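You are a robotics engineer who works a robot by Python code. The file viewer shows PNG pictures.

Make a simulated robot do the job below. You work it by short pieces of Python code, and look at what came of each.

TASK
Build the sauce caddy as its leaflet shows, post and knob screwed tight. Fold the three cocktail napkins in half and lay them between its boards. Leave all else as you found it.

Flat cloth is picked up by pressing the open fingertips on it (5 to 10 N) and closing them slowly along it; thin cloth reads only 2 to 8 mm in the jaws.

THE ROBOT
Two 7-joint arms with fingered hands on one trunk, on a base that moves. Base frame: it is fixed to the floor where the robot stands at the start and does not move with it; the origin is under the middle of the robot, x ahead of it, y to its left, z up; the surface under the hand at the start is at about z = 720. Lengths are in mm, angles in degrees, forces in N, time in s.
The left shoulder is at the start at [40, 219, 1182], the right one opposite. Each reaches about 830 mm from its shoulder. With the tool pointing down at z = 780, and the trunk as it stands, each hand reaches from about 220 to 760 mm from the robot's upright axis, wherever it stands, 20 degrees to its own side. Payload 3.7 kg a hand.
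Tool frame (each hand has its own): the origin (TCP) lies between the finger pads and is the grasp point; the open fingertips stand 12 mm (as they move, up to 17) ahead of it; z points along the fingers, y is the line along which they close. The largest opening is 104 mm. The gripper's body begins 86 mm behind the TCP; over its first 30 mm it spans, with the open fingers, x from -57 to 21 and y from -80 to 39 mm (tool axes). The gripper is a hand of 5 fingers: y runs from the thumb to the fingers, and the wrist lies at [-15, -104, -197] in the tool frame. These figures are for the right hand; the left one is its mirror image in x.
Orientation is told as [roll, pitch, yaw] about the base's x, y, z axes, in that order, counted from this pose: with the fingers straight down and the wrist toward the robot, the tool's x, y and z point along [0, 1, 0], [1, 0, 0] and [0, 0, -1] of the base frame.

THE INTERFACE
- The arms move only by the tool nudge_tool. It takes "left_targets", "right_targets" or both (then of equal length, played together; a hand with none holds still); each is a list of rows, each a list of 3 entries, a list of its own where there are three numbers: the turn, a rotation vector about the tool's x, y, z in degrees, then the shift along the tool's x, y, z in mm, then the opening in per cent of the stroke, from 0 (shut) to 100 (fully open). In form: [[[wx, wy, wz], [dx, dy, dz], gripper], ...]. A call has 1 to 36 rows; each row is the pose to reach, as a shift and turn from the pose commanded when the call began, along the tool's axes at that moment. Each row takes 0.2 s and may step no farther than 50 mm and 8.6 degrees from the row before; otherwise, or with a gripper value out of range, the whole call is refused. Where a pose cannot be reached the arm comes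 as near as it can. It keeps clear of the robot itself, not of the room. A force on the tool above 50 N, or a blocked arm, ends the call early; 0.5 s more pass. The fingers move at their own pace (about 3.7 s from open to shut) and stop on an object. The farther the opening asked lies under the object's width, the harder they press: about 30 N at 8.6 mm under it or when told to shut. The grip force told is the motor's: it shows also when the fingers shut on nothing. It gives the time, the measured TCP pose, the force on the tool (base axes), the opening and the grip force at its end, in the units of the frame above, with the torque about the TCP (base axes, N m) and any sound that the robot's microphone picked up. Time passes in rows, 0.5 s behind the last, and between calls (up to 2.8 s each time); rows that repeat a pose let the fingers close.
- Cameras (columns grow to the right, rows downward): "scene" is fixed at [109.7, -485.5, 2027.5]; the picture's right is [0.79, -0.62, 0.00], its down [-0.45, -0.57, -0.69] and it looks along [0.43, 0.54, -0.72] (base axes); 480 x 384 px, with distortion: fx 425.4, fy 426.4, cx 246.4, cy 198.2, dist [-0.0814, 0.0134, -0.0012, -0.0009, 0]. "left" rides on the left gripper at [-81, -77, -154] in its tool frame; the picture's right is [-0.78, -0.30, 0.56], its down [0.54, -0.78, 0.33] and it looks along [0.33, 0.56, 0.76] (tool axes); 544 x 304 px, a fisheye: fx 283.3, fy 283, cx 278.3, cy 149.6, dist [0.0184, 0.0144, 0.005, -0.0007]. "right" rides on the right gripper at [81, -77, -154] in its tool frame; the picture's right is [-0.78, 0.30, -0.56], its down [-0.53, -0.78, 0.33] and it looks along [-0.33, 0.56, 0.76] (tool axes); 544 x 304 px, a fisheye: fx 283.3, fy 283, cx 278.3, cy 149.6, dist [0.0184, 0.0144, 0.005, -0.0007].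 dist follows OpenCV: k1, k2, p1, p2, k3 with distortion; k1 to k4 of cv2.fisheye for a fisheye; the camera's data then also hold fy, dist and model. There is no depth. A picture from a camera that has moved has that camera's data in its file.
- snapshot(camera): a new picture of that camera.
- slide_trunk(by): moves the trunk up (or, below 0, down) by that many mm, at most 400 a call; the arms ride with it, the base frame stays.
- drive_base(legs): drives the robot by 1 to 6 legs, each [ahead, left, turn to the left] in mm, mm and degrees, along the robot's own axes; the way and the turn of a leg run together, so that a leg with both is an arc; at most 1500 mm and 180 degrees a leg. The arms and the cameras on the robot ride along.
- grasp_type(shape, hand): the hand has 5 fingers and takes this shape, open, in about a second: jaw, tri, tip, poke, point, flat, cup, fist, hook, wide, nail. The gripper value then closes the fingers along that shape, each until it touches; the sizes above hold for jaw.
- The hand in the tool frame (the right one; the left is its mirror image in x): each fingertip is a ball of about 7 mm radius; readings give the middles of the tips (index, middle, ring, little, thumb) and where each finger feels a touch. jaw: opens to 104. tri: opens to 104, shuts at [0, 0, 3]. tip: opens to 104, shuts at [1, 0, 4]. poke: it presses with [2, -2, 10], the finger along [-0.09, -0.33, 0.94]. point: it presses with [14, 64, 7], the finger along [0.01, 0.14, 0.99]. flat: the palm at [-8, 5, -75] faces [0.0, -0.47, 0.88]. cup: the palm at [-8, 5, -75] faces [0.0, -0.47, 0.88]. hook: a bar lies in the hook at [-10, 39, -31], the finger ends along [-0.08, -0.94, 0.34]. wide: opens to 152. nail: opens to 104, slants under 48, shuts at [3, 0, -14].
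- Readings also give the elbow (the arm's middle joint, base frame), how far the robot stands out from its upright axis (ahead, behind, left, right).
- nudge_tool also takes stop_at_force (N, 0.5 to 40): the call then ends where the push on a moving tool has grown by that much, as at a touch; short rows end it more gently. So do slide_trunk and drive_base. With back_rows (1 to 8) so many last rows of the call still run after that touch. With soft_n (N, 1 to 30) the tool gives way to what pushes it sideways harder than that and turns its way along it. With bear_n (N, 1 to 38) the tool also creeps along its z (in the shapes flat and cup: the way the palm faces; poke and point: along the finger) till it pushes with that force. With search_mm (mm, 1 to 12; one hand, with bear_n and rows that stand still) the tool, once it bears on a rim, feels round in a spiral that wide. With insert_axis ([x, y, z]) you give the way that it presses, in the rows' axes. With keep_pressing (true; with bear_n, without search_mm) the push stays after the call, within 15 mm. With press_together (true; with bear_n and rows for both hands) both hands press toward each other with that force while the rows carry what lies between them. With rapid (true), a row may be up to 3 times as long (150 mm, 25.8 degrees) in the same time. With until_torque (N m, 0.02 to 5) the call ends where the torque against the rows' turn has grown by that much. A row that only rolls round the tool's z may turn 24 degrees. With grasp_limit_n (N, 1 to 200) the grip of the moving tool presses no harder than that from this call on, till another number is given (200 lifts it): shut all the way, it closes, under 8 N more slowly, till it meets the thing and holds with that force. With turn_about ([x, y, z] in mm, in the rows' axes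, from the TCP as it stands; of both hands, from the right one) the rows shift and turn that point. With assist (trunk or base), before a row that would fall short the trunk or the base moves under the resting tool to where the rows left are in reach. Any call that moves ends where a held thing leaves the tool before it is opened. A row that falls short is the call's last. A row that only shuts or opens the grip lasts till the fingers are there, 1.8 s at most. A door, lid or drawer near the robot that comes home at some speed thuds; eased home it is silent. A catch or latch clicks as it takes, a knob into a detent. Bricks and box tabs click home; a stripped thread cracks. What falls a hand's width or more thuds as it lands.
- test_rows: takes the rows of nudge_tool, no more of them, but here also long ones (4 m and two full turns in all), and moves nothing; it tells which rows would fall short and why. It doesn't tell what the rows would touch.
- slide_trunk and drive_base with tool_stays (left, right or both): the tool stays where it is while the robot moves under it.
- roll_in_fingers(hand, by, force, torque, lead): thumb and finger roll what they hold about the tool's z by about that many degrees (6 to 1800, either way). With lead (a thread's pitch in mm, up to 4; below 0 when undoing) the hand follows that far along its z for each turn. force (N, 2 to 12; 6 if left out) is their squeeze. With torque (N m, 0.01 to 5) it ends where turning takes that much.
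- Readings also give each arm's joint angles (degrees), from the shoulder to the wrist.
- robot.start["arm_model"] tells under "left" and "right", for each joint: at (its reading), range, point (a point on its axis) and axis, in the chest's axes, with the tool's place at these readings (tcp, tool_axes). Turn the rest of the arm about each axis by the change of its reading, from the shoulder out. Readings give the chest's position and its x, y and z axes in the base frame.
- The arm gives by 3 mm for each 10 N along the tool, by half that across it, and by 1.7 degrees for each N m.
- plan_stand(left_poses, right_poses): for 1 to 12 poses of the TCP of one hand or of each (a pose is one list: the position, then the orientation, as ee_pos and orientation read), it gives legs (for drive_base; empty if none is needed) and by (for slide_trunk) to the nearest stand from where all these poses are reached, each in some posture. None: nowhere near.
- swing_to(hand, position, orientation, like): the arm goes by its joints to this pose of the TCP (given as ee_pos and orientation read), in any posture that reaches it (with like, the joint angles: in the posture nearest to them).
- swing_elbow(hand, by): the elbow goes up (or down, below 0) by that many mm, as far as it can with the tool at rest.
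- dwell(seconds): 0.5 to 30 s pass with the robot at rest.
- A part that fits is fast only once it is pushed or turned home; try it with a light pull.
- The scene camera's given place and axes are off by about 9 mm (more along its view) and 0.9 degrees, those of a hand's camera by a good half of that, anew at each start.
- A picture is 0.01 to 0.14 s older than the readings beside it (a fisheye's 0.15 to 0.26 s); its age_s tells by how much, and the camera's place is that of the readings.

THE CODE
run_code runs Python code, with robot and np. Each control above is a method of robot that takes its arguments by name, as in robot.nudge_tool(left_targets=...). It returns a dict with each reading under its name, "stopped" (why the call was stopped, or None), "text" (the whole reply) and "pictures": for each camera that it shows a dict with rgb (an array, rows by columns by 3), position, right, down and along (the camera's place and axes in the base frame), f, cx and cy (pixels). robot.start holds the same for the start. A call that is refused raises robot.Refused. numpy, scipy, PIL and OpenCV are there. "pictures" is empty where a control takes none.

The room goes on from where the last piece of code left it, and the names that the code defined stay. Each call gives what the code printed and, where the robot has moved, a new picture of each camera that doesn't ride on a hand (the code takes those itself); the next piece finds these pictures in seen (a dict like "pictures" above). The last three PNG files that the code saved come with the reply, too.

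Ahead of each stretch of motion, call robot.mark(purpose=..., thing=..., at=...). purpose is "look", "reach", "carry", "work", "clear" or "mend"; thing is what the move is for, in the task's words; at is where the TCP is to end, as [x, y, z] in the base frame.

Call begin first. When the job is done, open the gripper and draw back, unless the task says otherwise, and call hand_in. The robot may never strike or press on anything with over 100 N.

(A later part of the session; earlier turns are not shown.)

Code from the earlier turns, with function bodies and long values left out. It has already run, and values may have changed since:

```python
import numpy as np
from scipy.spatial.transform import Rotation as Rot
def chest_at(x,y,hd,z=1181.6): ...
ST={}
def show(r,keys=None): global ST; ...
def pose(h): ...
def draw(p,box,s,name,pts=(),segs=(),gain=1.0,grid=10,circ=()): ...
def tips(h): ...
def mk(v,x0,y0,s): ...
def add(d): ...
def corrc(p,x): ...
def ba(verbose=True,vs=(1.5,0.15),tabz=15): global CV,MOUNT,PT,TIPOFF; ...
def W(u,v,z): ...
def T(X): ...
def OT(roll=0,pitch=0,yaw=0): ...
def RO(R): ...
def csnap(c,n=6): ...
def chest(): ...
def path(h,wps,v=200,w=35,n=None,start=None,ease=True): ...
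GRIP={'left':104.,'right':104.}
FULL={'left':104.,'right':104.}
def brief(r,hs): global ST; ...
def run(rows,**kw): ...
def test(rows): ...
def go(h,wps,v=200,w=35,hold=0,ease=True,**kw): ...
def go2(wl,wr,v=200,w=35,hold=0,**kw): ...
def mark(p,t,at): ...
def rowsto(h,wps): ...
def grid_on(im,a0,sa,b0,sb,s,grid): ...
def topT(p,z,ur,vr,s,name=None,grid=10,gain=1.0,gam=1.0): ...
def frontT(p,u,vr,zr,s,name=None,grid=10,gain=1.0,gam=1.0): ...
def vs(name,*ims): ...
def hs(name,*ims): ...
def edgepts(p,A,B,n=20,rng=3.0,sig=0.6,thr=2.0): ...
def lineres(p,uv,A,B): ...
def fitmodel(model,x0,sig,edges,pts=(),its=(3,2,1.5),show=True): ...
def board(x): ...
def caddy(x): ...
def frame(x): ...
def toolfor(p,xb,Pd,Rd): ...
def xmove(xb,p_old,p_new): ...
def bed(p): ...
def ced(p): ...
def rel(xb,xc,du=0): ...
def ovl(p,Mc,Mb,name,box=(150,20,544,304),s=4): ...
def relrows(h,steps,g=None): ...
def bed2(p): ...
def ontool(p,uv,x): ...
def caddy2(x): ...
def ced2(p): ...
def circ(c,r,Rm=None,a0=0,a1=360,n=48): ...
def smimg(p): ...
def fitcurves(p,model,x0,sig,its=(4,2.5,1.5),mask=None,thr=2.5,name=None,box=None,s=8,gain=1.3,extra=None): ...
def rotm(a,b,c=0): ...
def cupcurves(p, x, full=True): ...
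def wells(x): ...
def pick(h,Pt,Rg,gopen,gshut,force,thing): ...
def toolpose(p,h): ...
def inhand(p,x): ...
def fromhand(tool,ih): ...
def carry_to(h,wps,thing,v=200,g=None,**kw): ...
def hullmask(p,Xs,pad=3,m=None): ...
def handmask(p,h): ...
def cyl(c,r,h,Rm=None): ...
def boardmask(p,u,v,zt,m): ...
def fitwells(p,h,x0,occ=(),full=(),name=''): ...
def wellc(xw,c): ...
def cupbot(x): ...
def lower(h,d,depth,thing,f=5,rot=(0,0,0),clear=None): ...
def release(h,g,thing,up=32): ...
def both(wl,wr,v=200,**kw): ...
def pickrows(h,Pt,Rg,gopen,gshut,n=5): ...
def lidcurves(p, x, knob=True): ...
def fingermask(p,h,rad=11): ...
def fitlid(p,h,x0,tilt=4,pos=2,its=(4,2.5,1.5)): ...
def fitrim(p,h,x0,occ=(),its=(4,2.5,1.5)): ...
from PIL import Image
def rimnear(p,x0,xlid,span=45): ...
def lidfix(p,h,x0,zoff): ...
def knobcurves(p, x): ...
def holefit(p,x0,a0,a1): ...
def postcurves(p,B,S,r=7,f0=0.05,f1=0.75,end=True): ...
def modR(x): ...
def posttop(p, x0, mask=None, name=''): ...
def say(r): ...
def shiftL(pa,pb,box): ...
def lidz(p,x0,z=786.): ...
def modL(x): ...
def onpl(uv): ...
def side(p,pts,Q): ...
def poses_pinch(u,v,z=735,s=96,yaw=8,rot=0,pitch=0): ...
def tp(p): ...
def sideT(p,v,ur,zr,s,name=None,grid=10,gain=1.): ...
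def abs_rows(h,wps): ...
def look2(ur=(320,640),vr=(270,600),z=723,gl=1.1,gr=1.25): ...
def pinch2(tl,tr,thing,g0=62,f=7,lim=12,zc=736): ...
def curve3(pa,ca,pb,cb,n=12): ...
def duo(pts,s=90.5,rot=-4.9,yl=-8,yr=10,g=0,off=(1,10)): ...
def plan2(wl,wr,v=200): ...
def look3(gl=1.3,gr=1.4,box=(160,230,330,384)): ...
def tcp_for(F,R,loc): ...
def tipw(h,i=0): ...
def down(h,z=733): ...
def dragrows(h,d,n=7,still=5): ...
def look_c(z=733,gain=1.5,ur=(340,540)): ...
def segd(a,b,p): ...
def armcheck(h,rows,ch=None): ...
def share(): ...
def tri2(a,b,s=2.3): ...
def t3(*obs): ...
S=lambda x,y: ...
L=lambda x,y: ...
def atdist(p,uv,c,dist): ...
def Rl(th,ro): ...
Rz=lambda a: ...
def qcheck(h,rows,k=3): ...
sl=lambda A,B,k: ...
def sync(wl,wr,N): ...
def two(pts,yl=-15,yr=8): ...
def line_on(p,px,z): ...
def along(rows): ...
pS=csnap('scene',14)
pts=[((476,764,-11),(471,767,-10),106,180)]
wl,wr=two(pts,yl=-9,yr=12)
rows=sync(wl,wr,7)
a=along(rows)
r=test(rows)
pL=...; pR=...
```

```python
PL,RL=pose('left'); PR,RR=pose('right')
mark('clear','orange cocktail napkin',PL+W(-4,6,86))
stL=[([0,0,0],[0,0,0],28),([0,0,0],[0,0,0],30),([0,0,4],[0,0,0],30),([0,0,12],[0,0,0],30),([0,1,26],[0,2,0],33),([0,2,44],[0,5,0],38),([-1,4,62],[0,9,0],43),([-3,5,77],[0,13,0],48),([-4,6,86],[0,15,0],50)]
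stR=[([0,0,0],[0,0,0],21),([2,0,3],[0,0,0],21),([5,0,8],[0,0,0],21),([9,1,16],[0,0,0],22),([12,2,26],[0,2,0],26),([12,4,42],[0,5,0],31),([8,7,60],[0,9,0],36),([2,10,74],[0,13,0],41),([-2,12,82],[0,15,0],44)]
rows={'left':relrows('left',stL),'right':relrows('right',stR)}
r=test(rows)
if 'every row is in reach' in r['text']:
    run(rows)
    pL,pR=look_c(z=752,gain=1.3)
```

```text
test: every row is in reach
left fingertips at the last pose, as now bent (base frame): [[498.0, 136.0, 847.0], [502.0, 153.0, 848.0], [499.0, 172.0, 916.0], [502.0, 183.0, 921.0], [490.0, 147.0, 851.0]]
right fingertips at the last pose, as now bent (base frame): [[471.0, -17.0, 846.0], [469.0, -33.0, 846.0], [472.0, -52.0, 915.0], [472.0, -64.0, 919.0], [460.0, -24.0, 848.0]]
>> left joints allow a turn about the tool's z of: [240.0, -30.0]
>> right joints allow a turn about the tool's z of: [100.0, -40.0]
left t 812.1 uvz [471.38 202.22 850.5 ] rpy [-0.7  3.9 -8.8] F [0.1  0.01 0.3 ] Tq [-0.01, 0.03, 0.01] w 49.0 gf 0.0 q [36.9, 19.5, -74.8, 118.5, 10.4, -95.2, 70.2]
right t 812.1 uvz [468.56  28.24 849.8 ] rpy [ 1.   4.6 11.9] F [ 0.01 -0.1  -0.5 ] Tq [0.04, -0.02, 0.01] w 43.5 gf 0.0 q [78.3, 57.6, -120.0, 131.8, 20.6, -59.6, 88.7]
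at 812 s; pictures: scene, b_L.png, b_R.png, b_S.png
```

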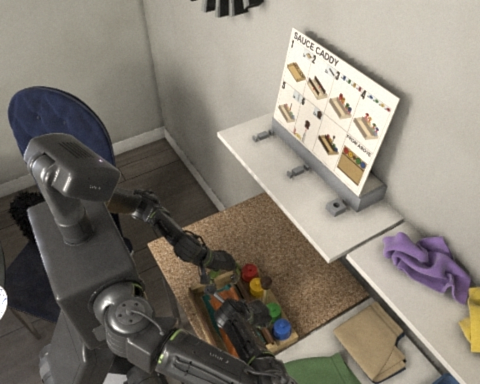

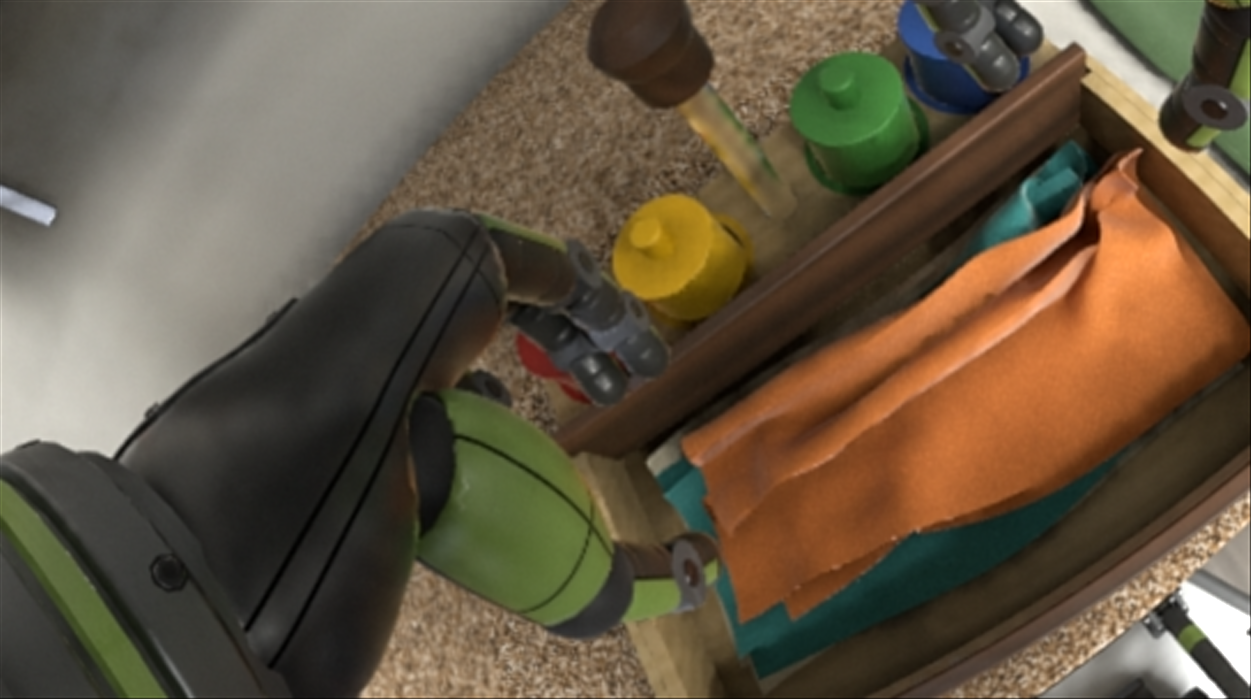

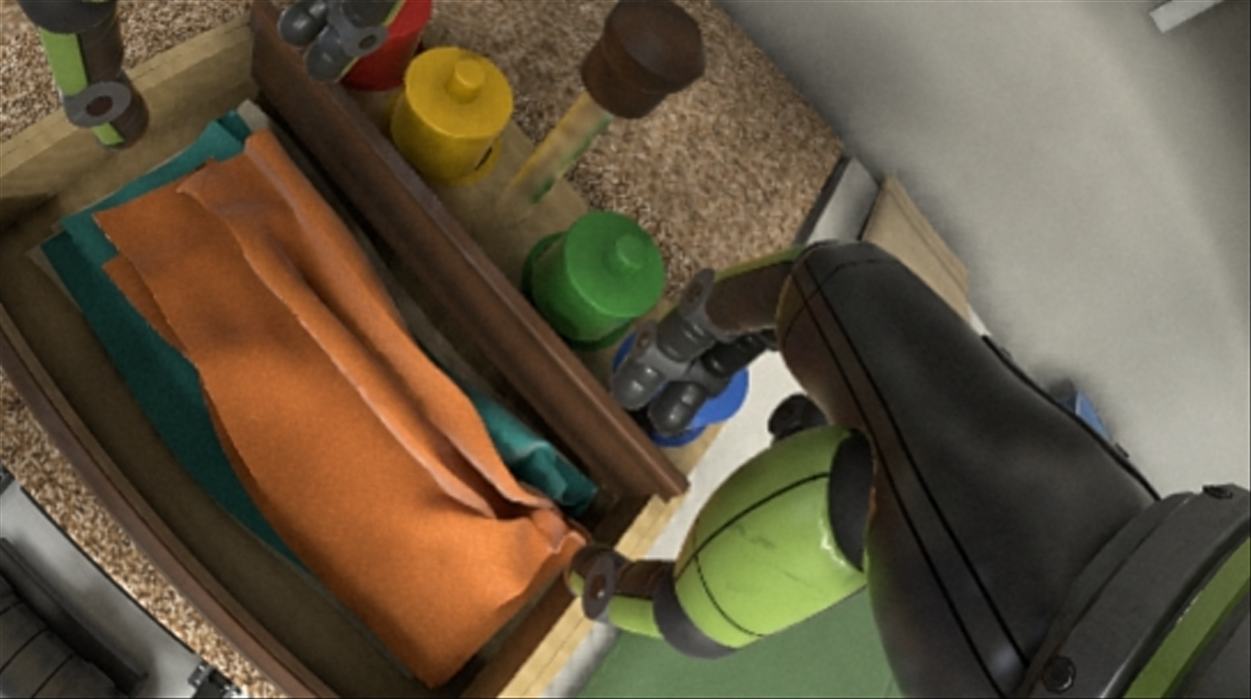

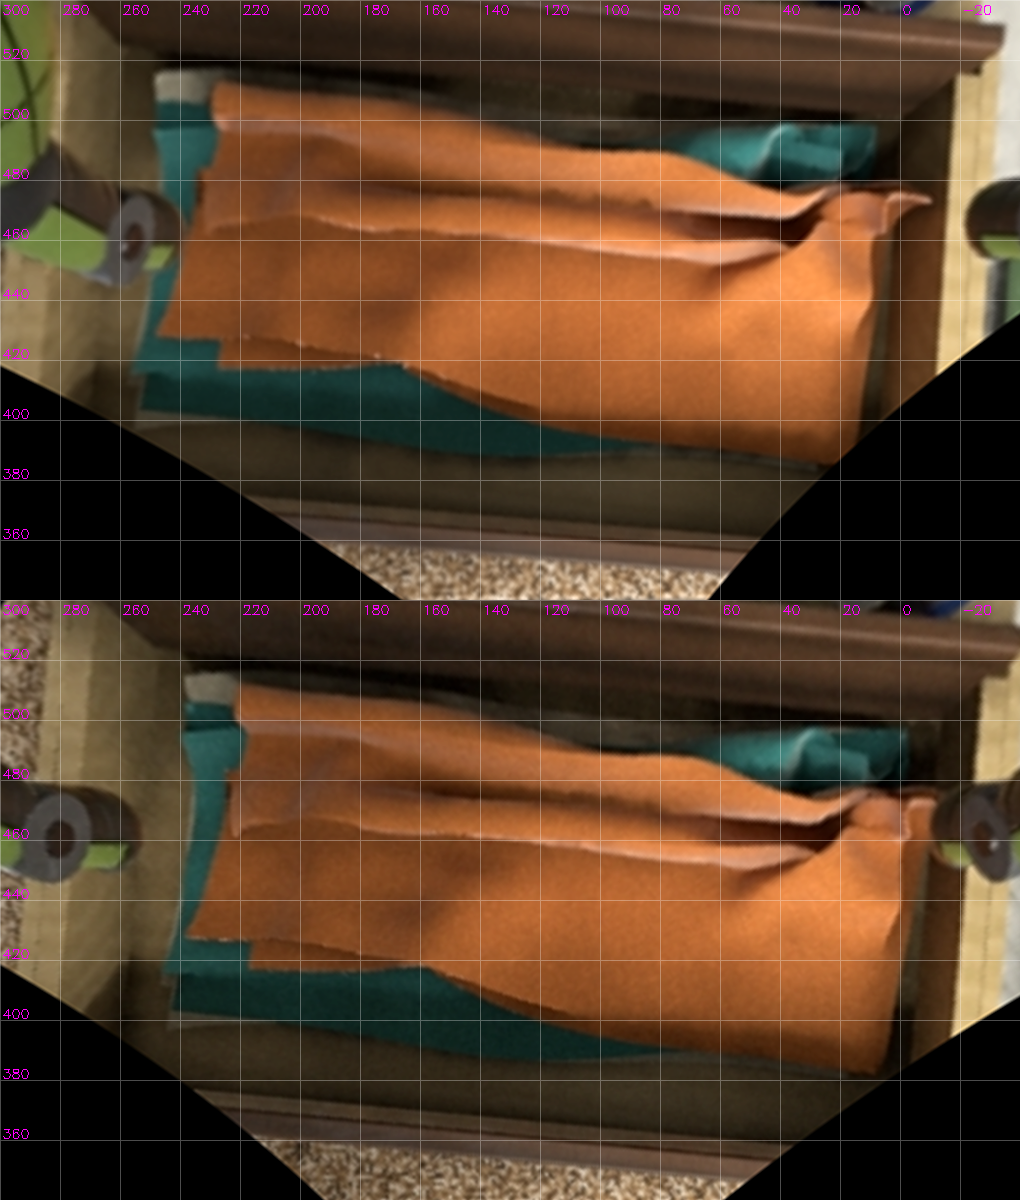

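```python
pL=csnap('left',12); pR=csnap('right',12); pS=csnap('scene',14)
print('camL',T(pL['position']),'camR',T(pR['position']))
draw(pL,(400,40,544,170),7,'t1.png',grid=0,gain=1.4); draw(pR,(150,150,294,280),7,'t2.png',grid=0,gain=1.4)
Image.fromarray(np.hstack([np.array(Image.open('t1.png')),np.array(Image.open('t2.png'))])).save('b_R.png')
draw(pL,(270,160,414,290),7,'t1.png',grid=0,gain=1.6); draw(pR,(10,35,154,165),7,'t2.png',grid=0,gain=1.6)
Image.fromarray(np.hstack([np.array(Image.open('t1.png')),np.array(Image.open('t2.png'))])).save('b_L.png')
draw(pS,(185,255,285,365),9,'b_S.png',grid=0,gain=1.3)
```

```text
camL [ 395.34  136.04 1011.14] camR [ 389.53   94.39 1014.39]
at 812 s; pictures: t1.png, t2.png, b_S.png
```

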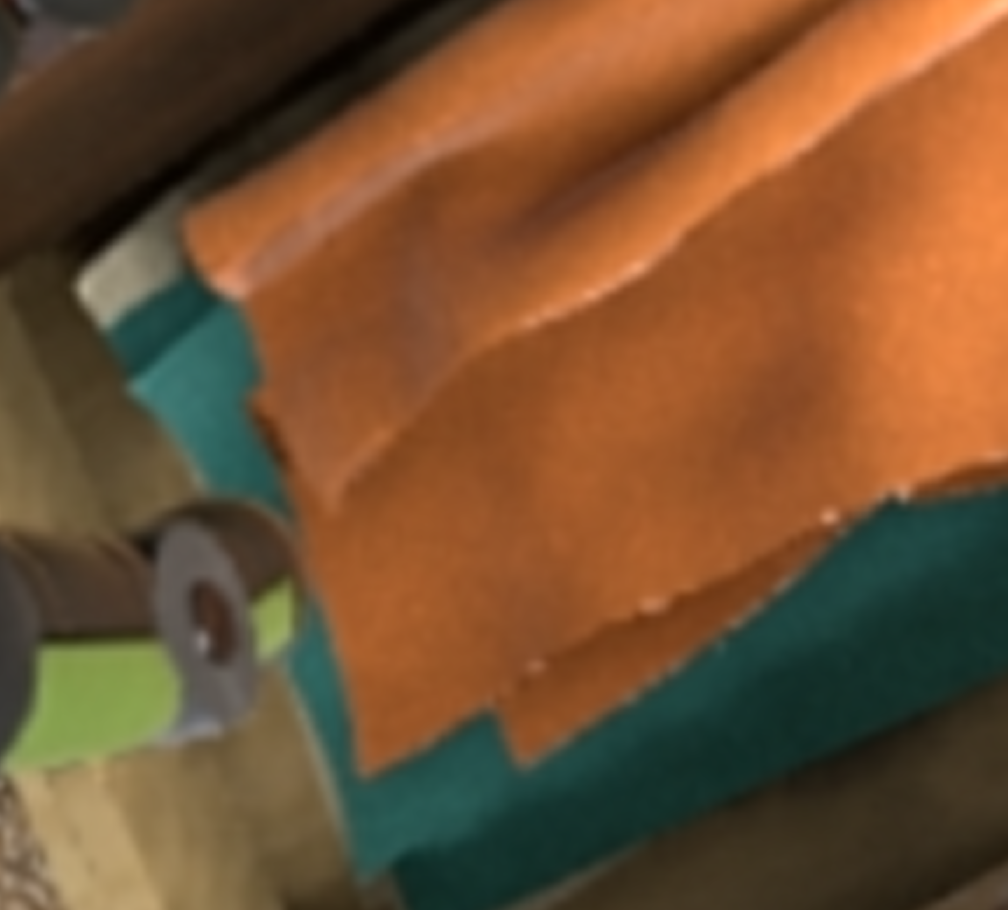

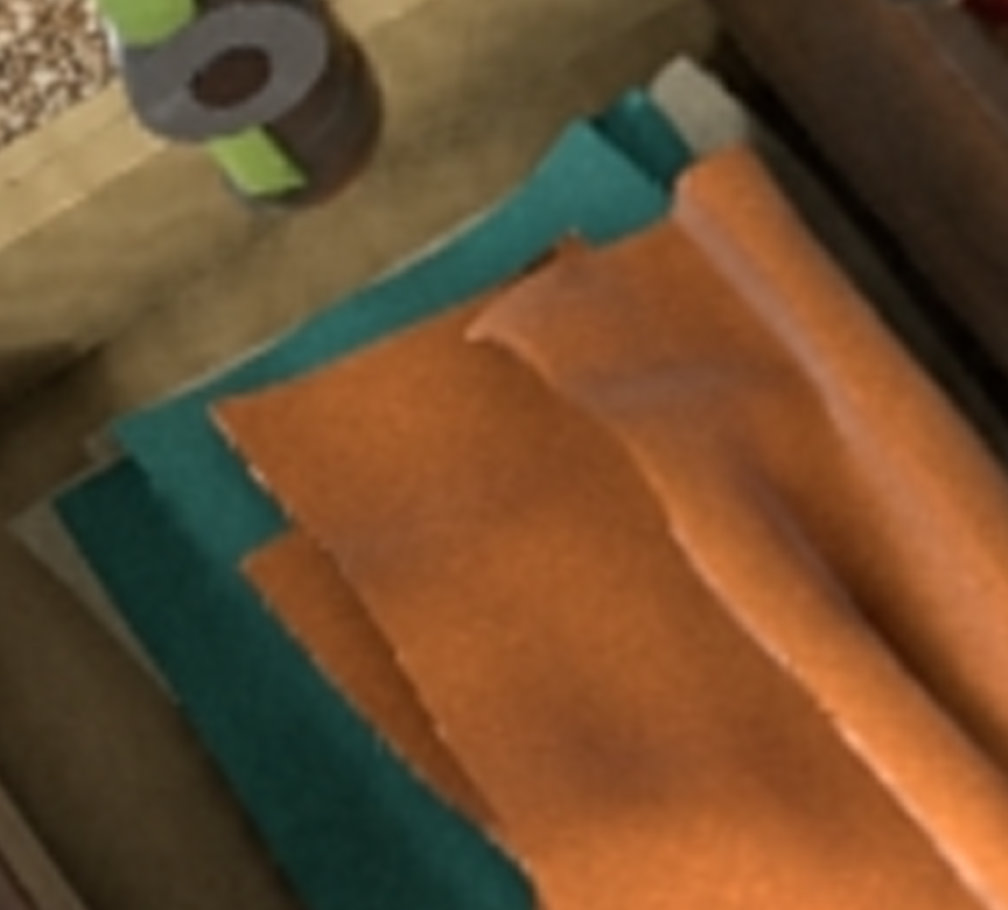

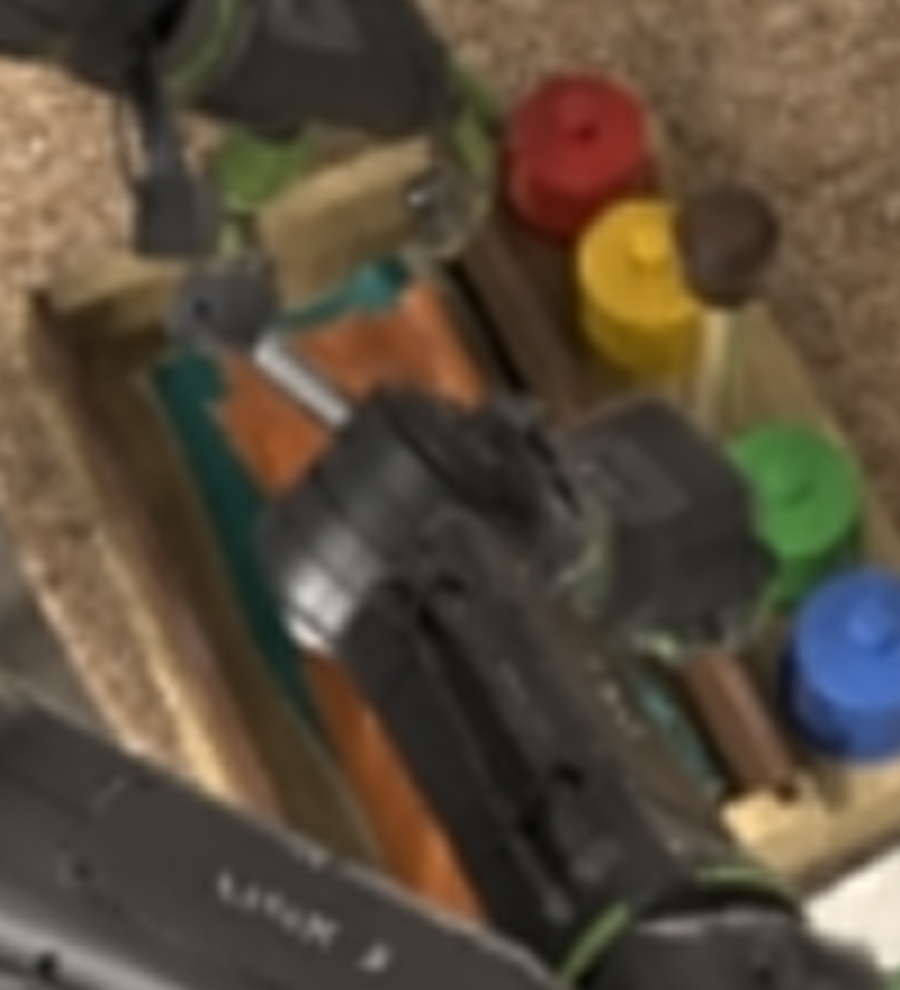

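View b_R.png

```text
The path b_R.png is not an absolute path, it should start with `/`. Maybe you meant /b_R.png?
```

```python
draw(pL,(400,40,544,170),7,'c1.png',grid=0,gain=1.4); draw(pR,(150,150,294,280),7,'c2.png',grid=0,gain=1.4)
```

```text
at 812 s; pictures: c1.png, c2.png
```

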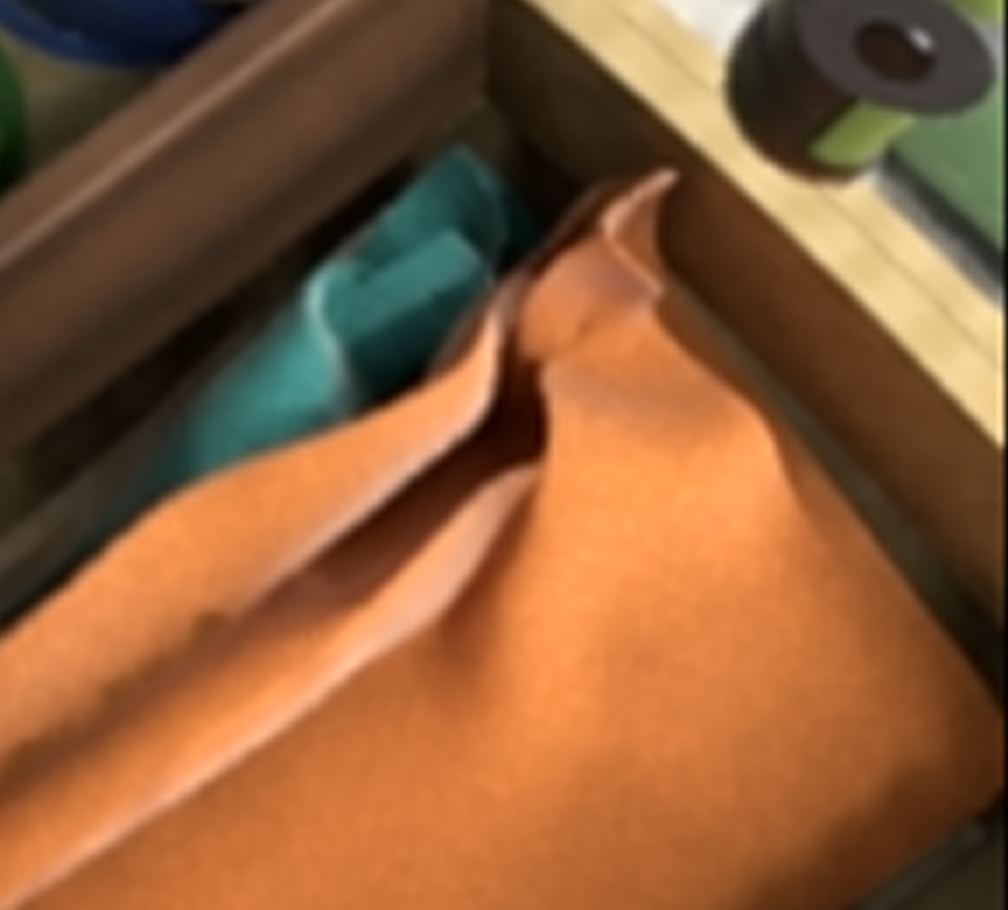

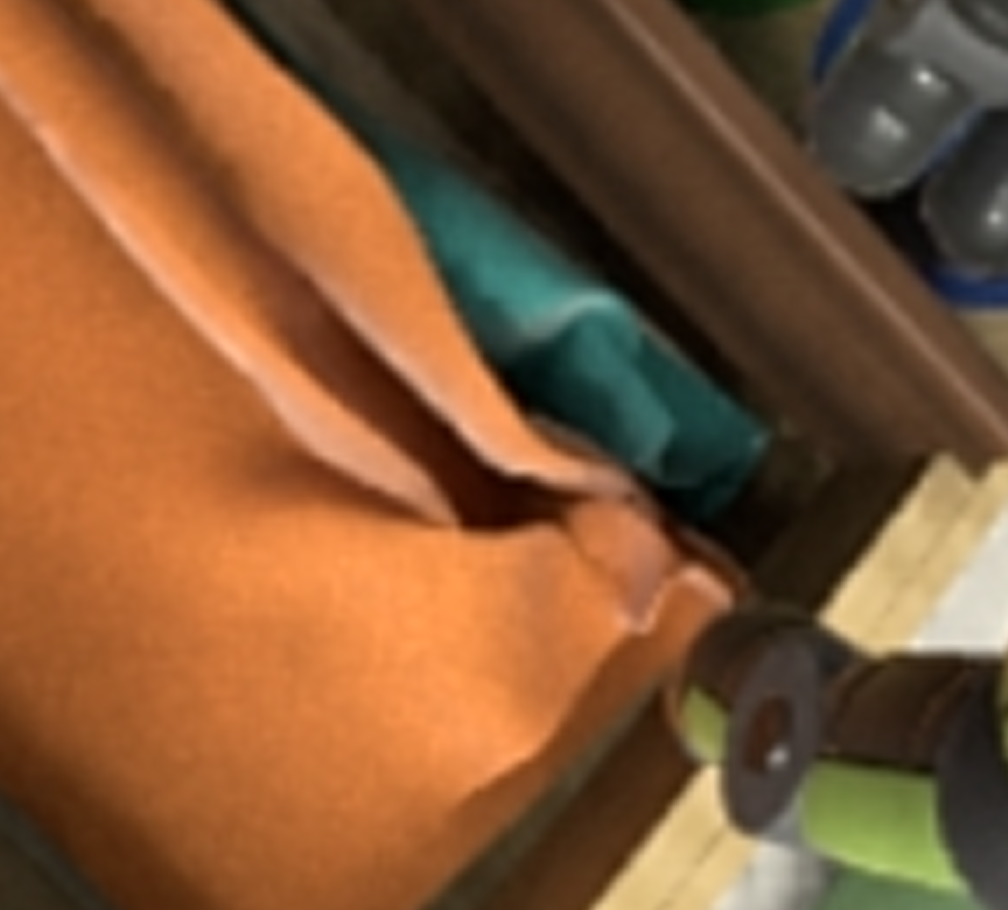

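```python
def fL(x,y,o): return (o[0]+x/7,o[1]+y/7)
oL=(270,160);oR=(10,35);oL2=(400,40);oR2=(150,150)
F={'fold front':(fL(185,215,oL),fL(745,145,oR)),'hilite':(fL(232,295,oL),fL(680,185,oR)),'crest':(fL(335,505,oL),fL(468,335,oR)),'tuck':(fL(255,400,oL),fL(572,235,oR)),
'top c':(fL(362,775,oL),fL(212,405,oR)),'low c':(fL(528,768,oL),fL(243,565,oR)),'teal c':(fL(365,878,oL),fL(115,425,oR)),'teal crest':(fL(130,385,oL),fL(580,120,oR)),'cream fold':(fL(78,290,oL),fL(683,57,oR)),
'r near lip end':(fL(538,465,oL2),fL(455,523,oR2)),'r far lip kink':(fL(492,400,oL2),fL(505,472,oR2)),'r edge kink':(fL(658,298,oL2),fL(640,630,oR2)),'r edge top':(fL(605,225,oL2),fL(685,568,oR2)),'teal hump':(fL(315,285,oL2),fL(590,298,oR2)),'teal r fold':(fL(462,148,oL2),fL(765,438,oR2)),'teal r crest':(fL(452,230,oL2),fL(672,432,oR2))}
zs=np.arange(700,820,0.5)
for off in (8.0,):
  for k,(a,b) in F.items():
    A=np.array([line_on(pL,[a],z)[0] for z in zs]); B=np.array([line_on(pR,[b],z)[0] for z in zs])
    i=np.argmin(np.abs(A[:,1]-B[:,1]-off)); print(k,np.round(A[i]),np.round(B[i]))
# board top left end as a height reference
for k,(a,b) in {'far board R end':((1076/2.3,42/2.3),(689/2.3,490/2.3)),'far board L end':((556/2.3,437/2.3),(253/2.3,3/2.3))}.items():
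    A=np.array([line_on(pL,[a],z)[0] for z in zs]); B=np.array([line_on(pR,[b],z)[0] for z in zs])
    i=np.argmin(np.abs(A[:,1]-B[:,1]-8)); print(k,np.round(A[i]),np.round(B[i]))
```

```text
fold front [510. 225. 758.] [509. 217. 758.]
hilite [494. 224. 762.] [496. 216. 762.]
crest [465. 233. 746.] [463. 225. 746.]
tuck [483. 233. 750.] [483. 225. 750.]
top c [430. 254. 738.] [430. 246. 738.]
low c [418. 233. 735.] [419. 225. 735.]
teal c [417. 263. 735.] [418. 255. 735.]
teal crest [501. 253. 741.] [500. 245. 741.]
cream fold [522. 255. 736.] [522. 247. 736.]
r near lip end [458.  37. 751.] [456.  29. 751.]
r far lip kink [467.  37. 757.] [465.  29. 757.]
r edge kink [464.   3. 745.] [463.  -5. 745.]
r edge top [470.  11. 766.] [468.   3. 766.]
teal hump [495.  42. 759.] [492.  34. 759.]
teal r fold [504.   0. 735.] [503.  -8. 735.]
teal r crest [492.  17. 746.] [489.   9. 746.]
far board R end [530. -34. 754.] [527. -42. 754.]
far board L end [527. 257. 802.] [522. 249. 802.]
at 812 s; pictures: none, as the robot has not moved
```

```python
R_=OT(3.7,-13.7,-15.7); P_=W(487.67,219.81,760.5)
for t in [(503.9,205.8,760.4),(509,224.1,761.2),(469.6,225.3,752.9)]: print('26.6',np.round(R_.T@(W(*t)-P_),1))
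print(ST['left_fingertips'],ST['right_fingertips'])
def Rp(p,y): return Rot.from_rotvec(W(0,np.radians(p),0)).as_matrix()@OT(0,0,y)
def thumb_loc(w): return np.array([0,-(7.5+w/2),np.interp(w,[0,26,48,70,104],[3,3.5,4,4,2])])
RLs=Rp(-12,-12); RRs=Rp(-12,9)
PLs=W(441,213,756)-RLs@thumb_loc(30); PRs=W(419,34,757)-RRs@thumb_loc(29)
print(T(PLs),T(PRs))
wl=[(PLs+W(3,-1,40),Rp(-6,-11),32),(PLs,RLs,30)]; wr=[(PRs+W(8,-2,40),Rp(-6,10),30),(PRs,RRs,29)]
rows=plan2(wl,wr,v=90); print(len(rows['left'])); test(rows)
```

```text
26.6 [-9.4 18.8  4.1]
26.6 [ 9.6 19.   4.5]
26.6 [  0.2 -20.1   2.9]
[[-8.7, 30.6, 4.5], [8.9, 32.0, 4.1], [24.5, -7.0, -55.1], [36.8, -8.3, -61.9], [-0.4, -33.3, 2.7]] [[9.0, 29.1, 3.7], [-7.8, 28.7, 4.2], [-24.8, -7.6, -54.7], [-36.9, -8.5, -62.3], [-0.2, -29.8, 2.9]]
[461.78 208.32 764.09] [439.51  37.44 765.01]
8
test: every row is in reach
left fingertips at the last pose, as now bent (base frame): [[510.0, 136.0, 766.0], [516.0, 152.0, 767.0], [473.0, 181.0, 817.0], [474.0, 192.0, 825.0], [453.0, 165.0, 754.0]]
right fingertips at the last pose, as now bent (base frame): [[470.0, -4.0, 767.0], [471.0, -20.0, 767.0], [424.0, -37.0, 818.0], [422.0, -49.0, 825.0], [413.0, -15.0, 756.0]]
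at 812 s; pictures: scene
```

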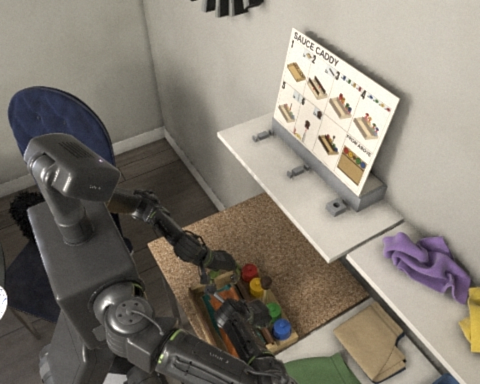

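```python
mark('reach','orange cocktail napkin',PLs)
run(rows)
for h in ('left','right'): print(h,[np.round(T(tipw(h,i)),1) for i in (0,1,4)])
pL,pR=look_c(z=755,gain=1.3)
```

```text
>> left joints allow a turn about the tool's z of: [100.0, -80.0]
>> right joints allow a turn about the tool's z of: [80.0, -80.0]
left t 813.9 uvz [461.87 208.77 763.6 ] rpy [  2.6 -11.8 -12.4] F [ 0.02 -0.2   0.6 ] Tq [0.02, 0.06, 0.03] w 29.4 gf 0.1 q [28.0, 23.3, -88.4, 109.6, -19.9, -78.6, 79.9]
right t 813.9 uvz [439.59  37.57 765.  ] rpy [ -2.2 -11.8   9.2] F [ 0.53 -0.24 -0.1 ] Tq [0.06, 0.06, 0.03] w 28.2 gf 0.1 q [53.0, 50.0, -122.6, 123.2, -23.3, -72.8, 109.9]
left [array([481.5, 195.8, 763.6]), array([486.5, 212.5, 764.3]), array([441.5, 213.3, 755.9])]
right [array([460.4,  49.1, 765. ]), array([461.2,  33. , 765.4]), array([419.6,  34.4, 757.1])]
at 814 s; pictures: scene, b_L.png, b_R.png, b_S.png
```

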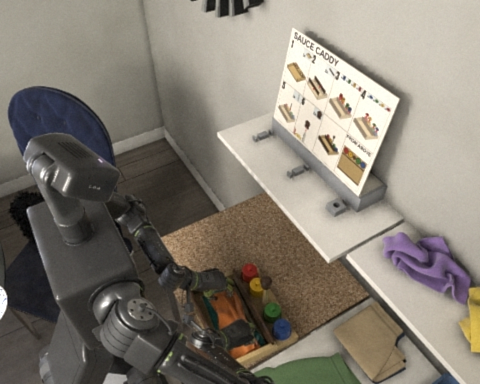

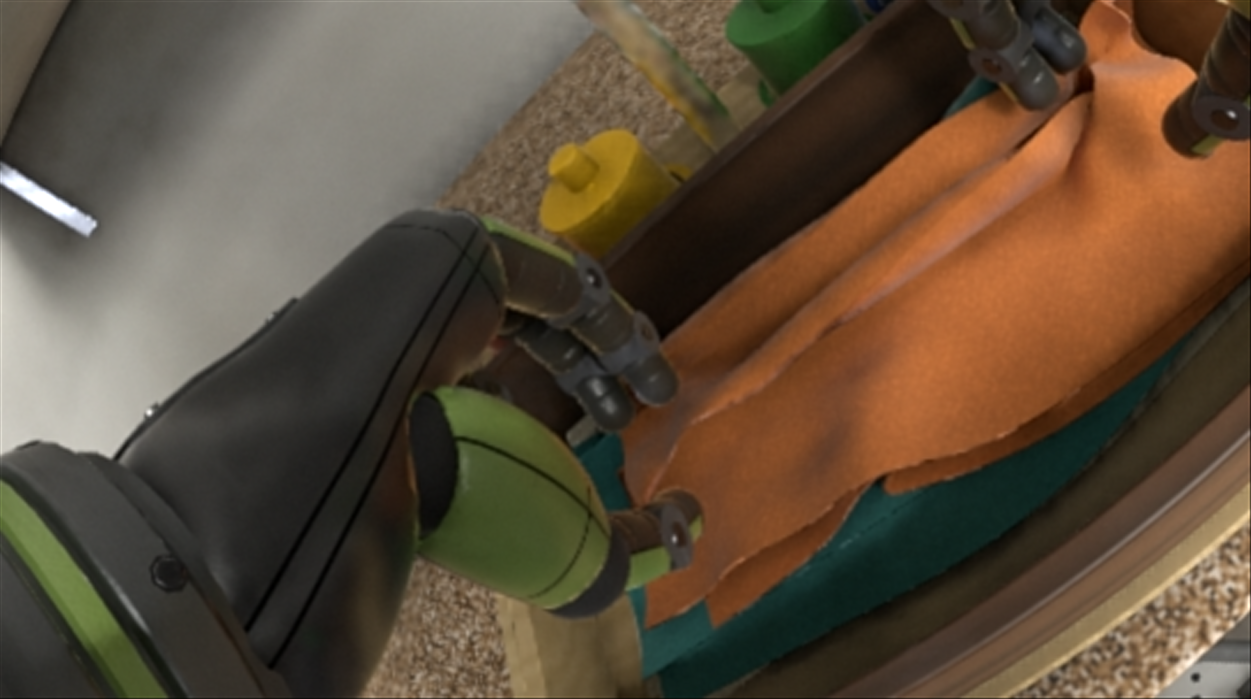

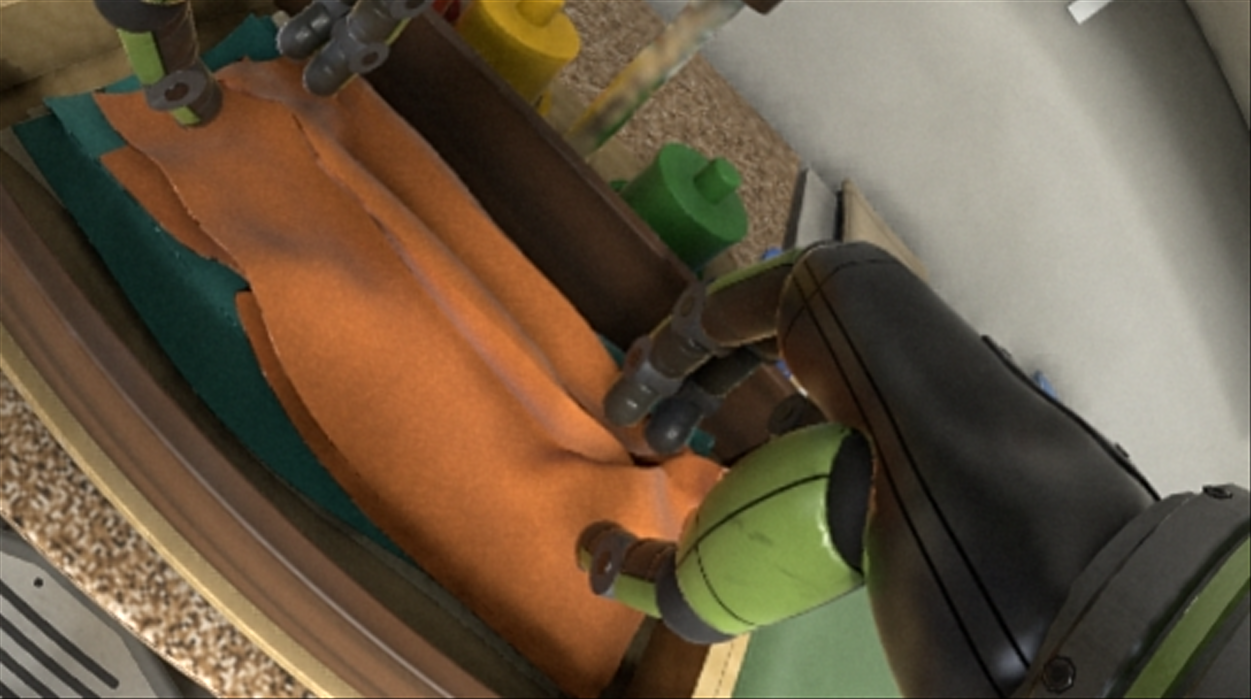

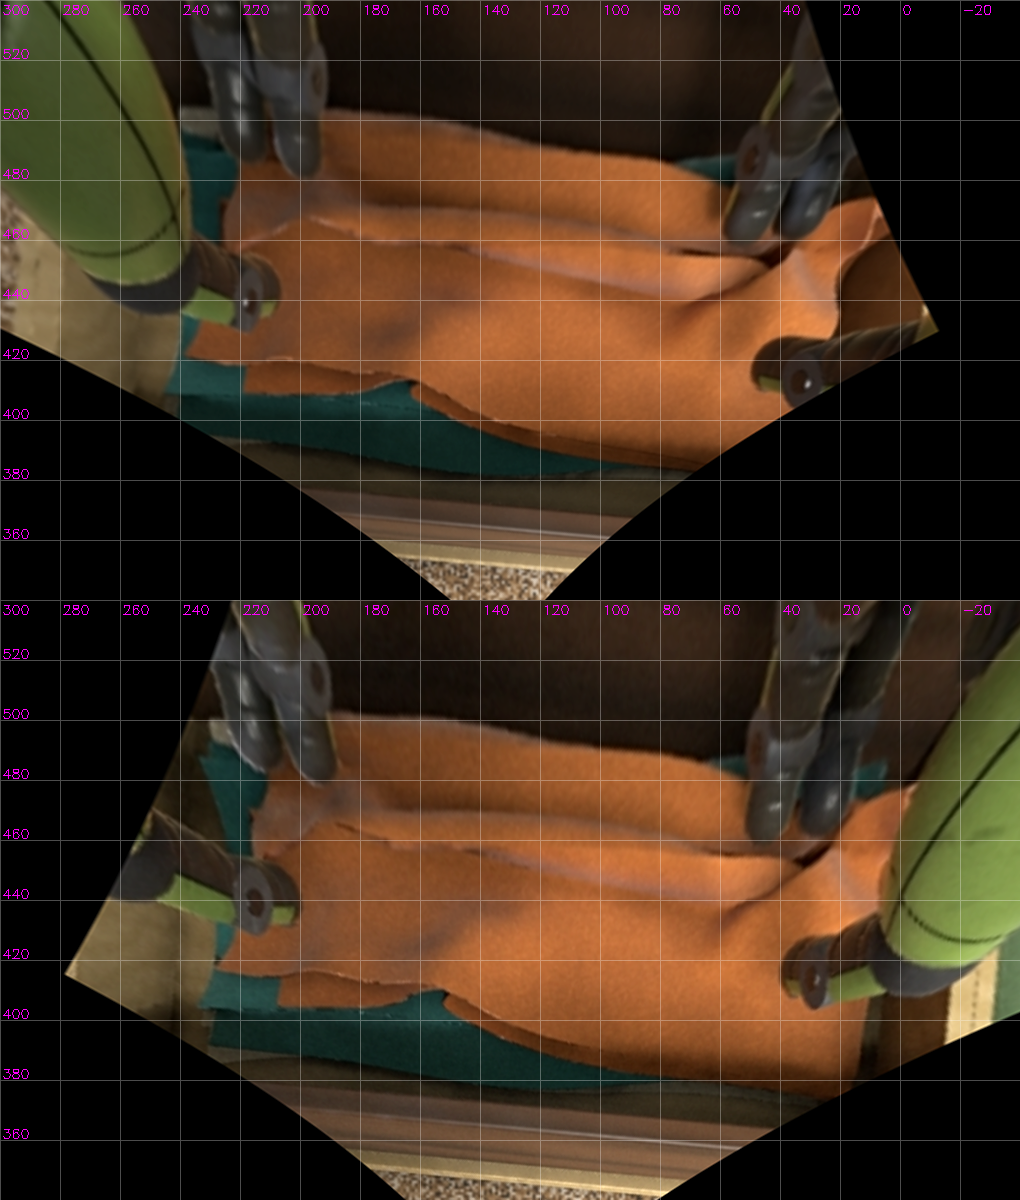

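```python
def spread(h,w1,dth,dp,n=5,still=4):
    P0,R0=pose(h); w0=GRIP[h]; th0=P0+R0@thumb_loc(w0); out=[]
    for k in [0]*still+list(np.arange(1,n+1)/n):
        w=w0+(w1-w0)*k; R=Rot.from_rotvec(W(0,np.radians(dp*k),0)).as_matrix()@R0
        P=th0+W(*dth)*k-R@thumb_loc(w)
        out.append([list(map(float,Rot.from_matrix(R0.T@R).as_rotvec(degrees=True))),list(map(float,R0.T@(P-P0))),float(w/FULL[h]*100)])
    return out
rows={'left':spread('left',50,(-2,2,0),1.5),'right':spread('right',50,(-2,-2,0),1.5)}
mark('work','orange cocktail napkin',pose('left')[0]+W(10,0,-8))
run(rows,bear_n=2.5)
for h in ('left','right'): print(h,[np.round(T(tipw(h,i)),1) for i in (0,1,4)])
pL,pR=look_c(z=748,gain=1.3)
```

```text
>> left joints allow a turn about the tool's z of: [90.0, -80.0]
>> right joints allow a turn about the tool's z of: [90.0, -320.0]
left t 816.1 uvz [471.07 208.42 759.1 ] rpy [  2.1 -10.2 -12.3] F [0.1  0.01 0.3 ] Tq [-0.01, 0.05, 0.0] w 48.6 gf 0.1 q [28.8, 23.0, -87.0, 107.9, -16.8, -76.7, 79.2]
right t 816.1 uvz [450.41  37.22 758.7 ] rpy [ -1.7 -10.5   9.2] F [ 0.22 -0.18 -0.2 ] Tq [0.04, 0.03, 0.02] w 48.0 gf 0.0 q [53.9, 49.7, -121.6, 121.1, -20.5, -69.6, 109.5]
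left [array([500.8, 192.9, 760.1]), array([504.1, 210.9, 761. ]), array([441.4, 214.7, 750.2])]
right [array([481. ,  51.7, 760.8]), array([483.9,  34.5, 760.6]), array([419.6,  30.3, 749.6])]
at 816 s; pictures: scene, b_L.png, b_R.png, b_S.png
```

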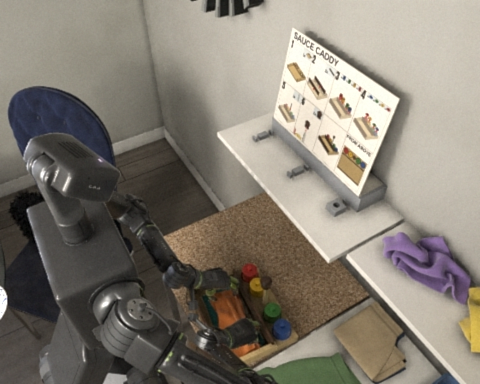

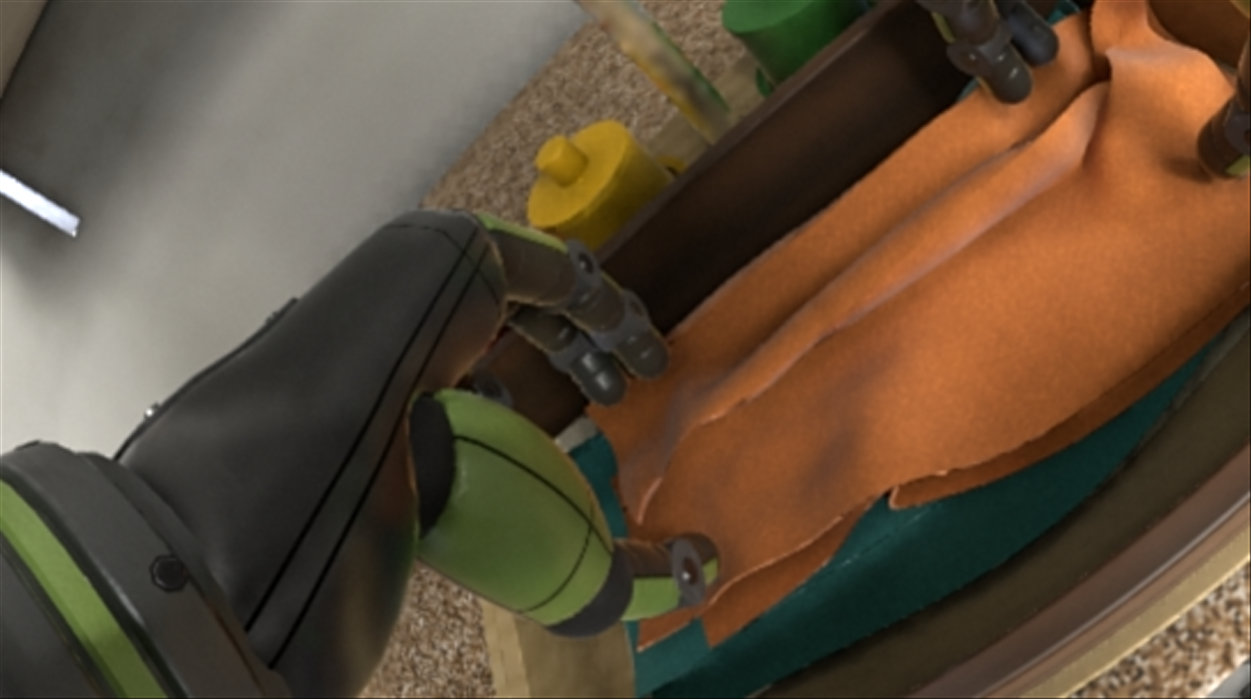

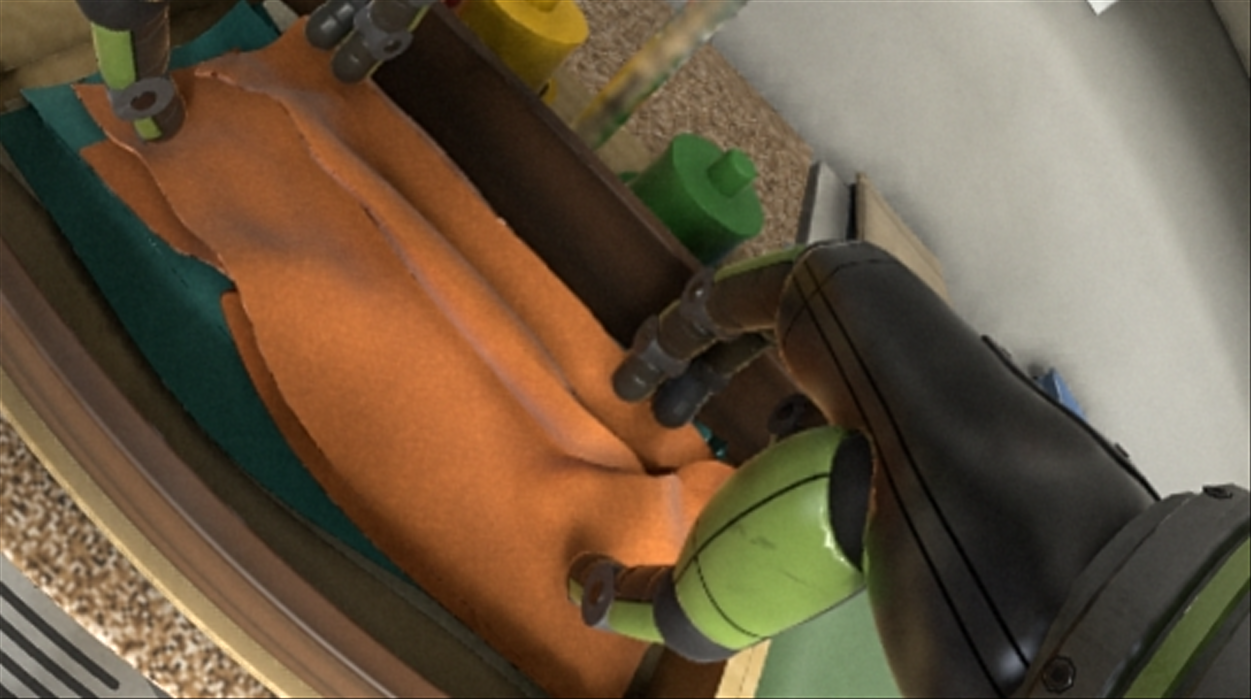

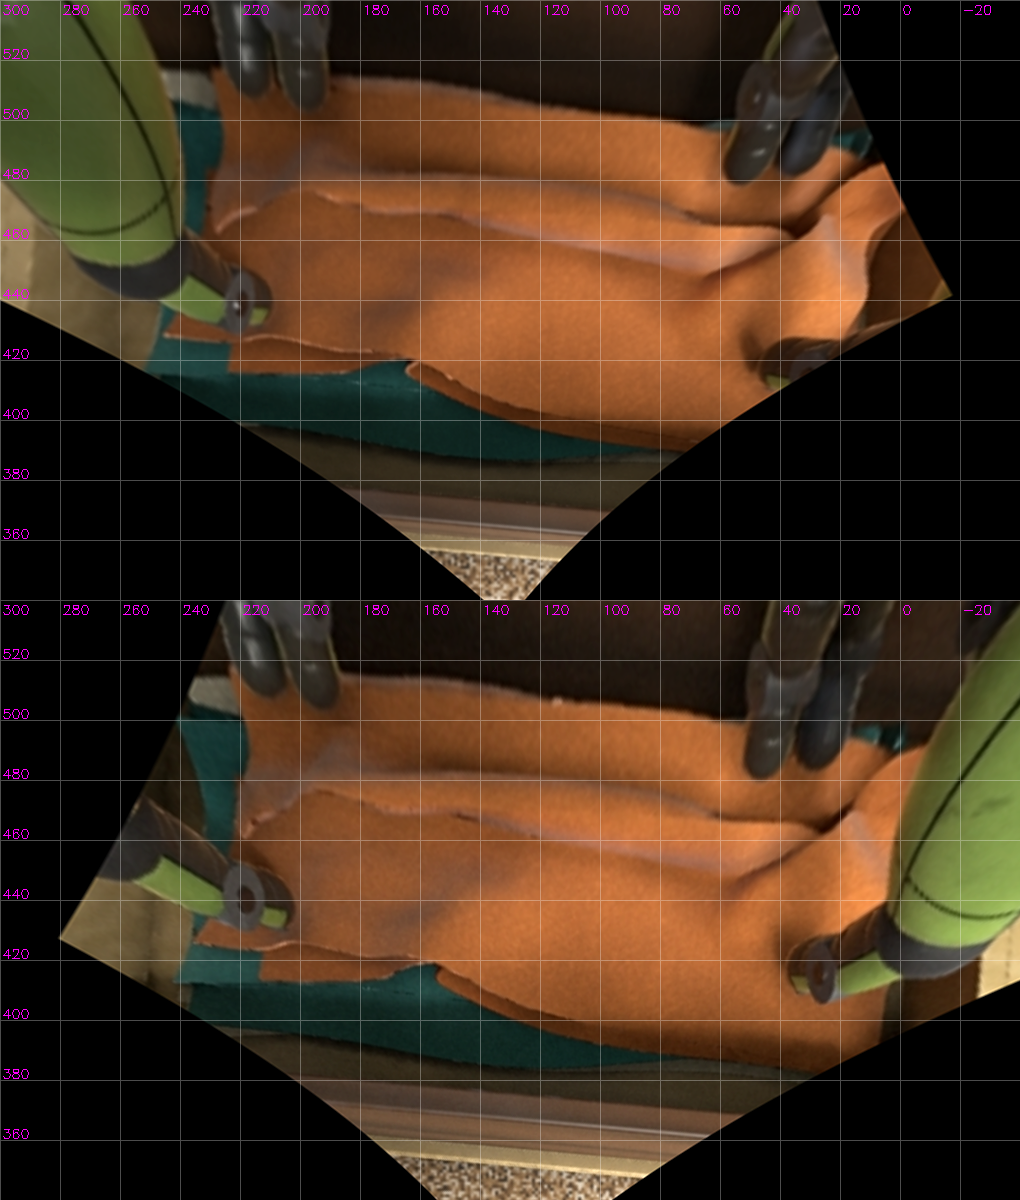

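```python
def spread2(h,w1,dth,dp0,dz0,n=6,pre=3,still=4):
    P0,R0=pose(h); w0=GRIP[h]; th0=P0+R0@thumb_loc(w0); out=[]
    seq=[(a,0) for a in np.arange(1,pre+1)/pre]+[(1,0)]*still+[(1,k) for k in np.arange(1,n+1)/n]
    for a,k in seq:
        w=w0+(w1-w0)*k; R=Rot.from_rotvec(W(0,np.radians(dp0*a),0)).as_matrix()@R0
        P=th0+W(0,0,dz0*a)+W(*dth)*k-R@thumb_loc(w)
        out.append([list(map(float,Rot.from_matrix(R0.T@R).as_rotvec(degrees=True))),list(map(float,R0.T@(P-P0))),float(w/FULL[h]*100)])
    return out
rows={'left':spread2('left',73,(-15,5,0),7,-2),'right':spread2('right',74,(-10,-3,0),6,-2)}
r=test(rows)
mark('work','orange cocktail napkin',pose('left')[0]+W(-3,2,-6))
run(rows,bear_n=3.5)
for h in ('left','right'): print(h,[np.round(T(tipw(h,i)),1) for i in (0,1,4)])
pL,pR=look_c(z=748,gain=1.3)
```

```text
test: every row is in reach
left fingertips at the last pose, as now bent (base frame): [[517.0, 137.0, 751.0], [523.0, 154.0, 751.0], [488.0, 182.0, 809.0], [490.0, 194.0, 815.0], [460.0, 166.0, 749.0]]
right fingertips at the last pose, as now bent (base frame): [[485.0, -6.0, 752.0], [486.0, -23.0, 752.0], [443.0, -41.0, 808.0], [442.0, -52.0, 815.0], [421.0, -19.0, 748.0]]
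>> left joints allow a turn about the tool's z of: [80.0, -80.0]
>> right joints allow a turn about the tool's z of: [100.0, -320.0]
left t 819.8 uvz [469.38 210.85 745.  ] rpy [  0.9  -3.2 -12. ] F [ 0.93 -1.1   3.4 ] Tq [0.05, 0.2, 0.06] w 73.9 gf 0.1 q [29.6, 22.7, -84.5, 105.8, -7.6, -75.1, 76.0]
right t 819.8 uvz [453.99  36.72 747.  ] rpy [-0.8 -4.2  8.9] F [1.07 1.23 3.2 ] Tq [0.08, 0.22, -0.04] w 77.4 gf 0.1 q [56.3, 49.2, -120.4, 118.9, -10.9, -64.1, 106.5]
left [array([509.5, 193.1, 743.6]), array([513.7, 211.4, 743.1]), array([422.2, 220.5, 740.3])]
right [array([496.6,  52.7, 746. ]), array([498.6,  36.3, 745.8]), array([406.2,  28.9, 740.4])]
at 820 s; pictures: scene, b_L.png, b_R.png, b_S.png
```

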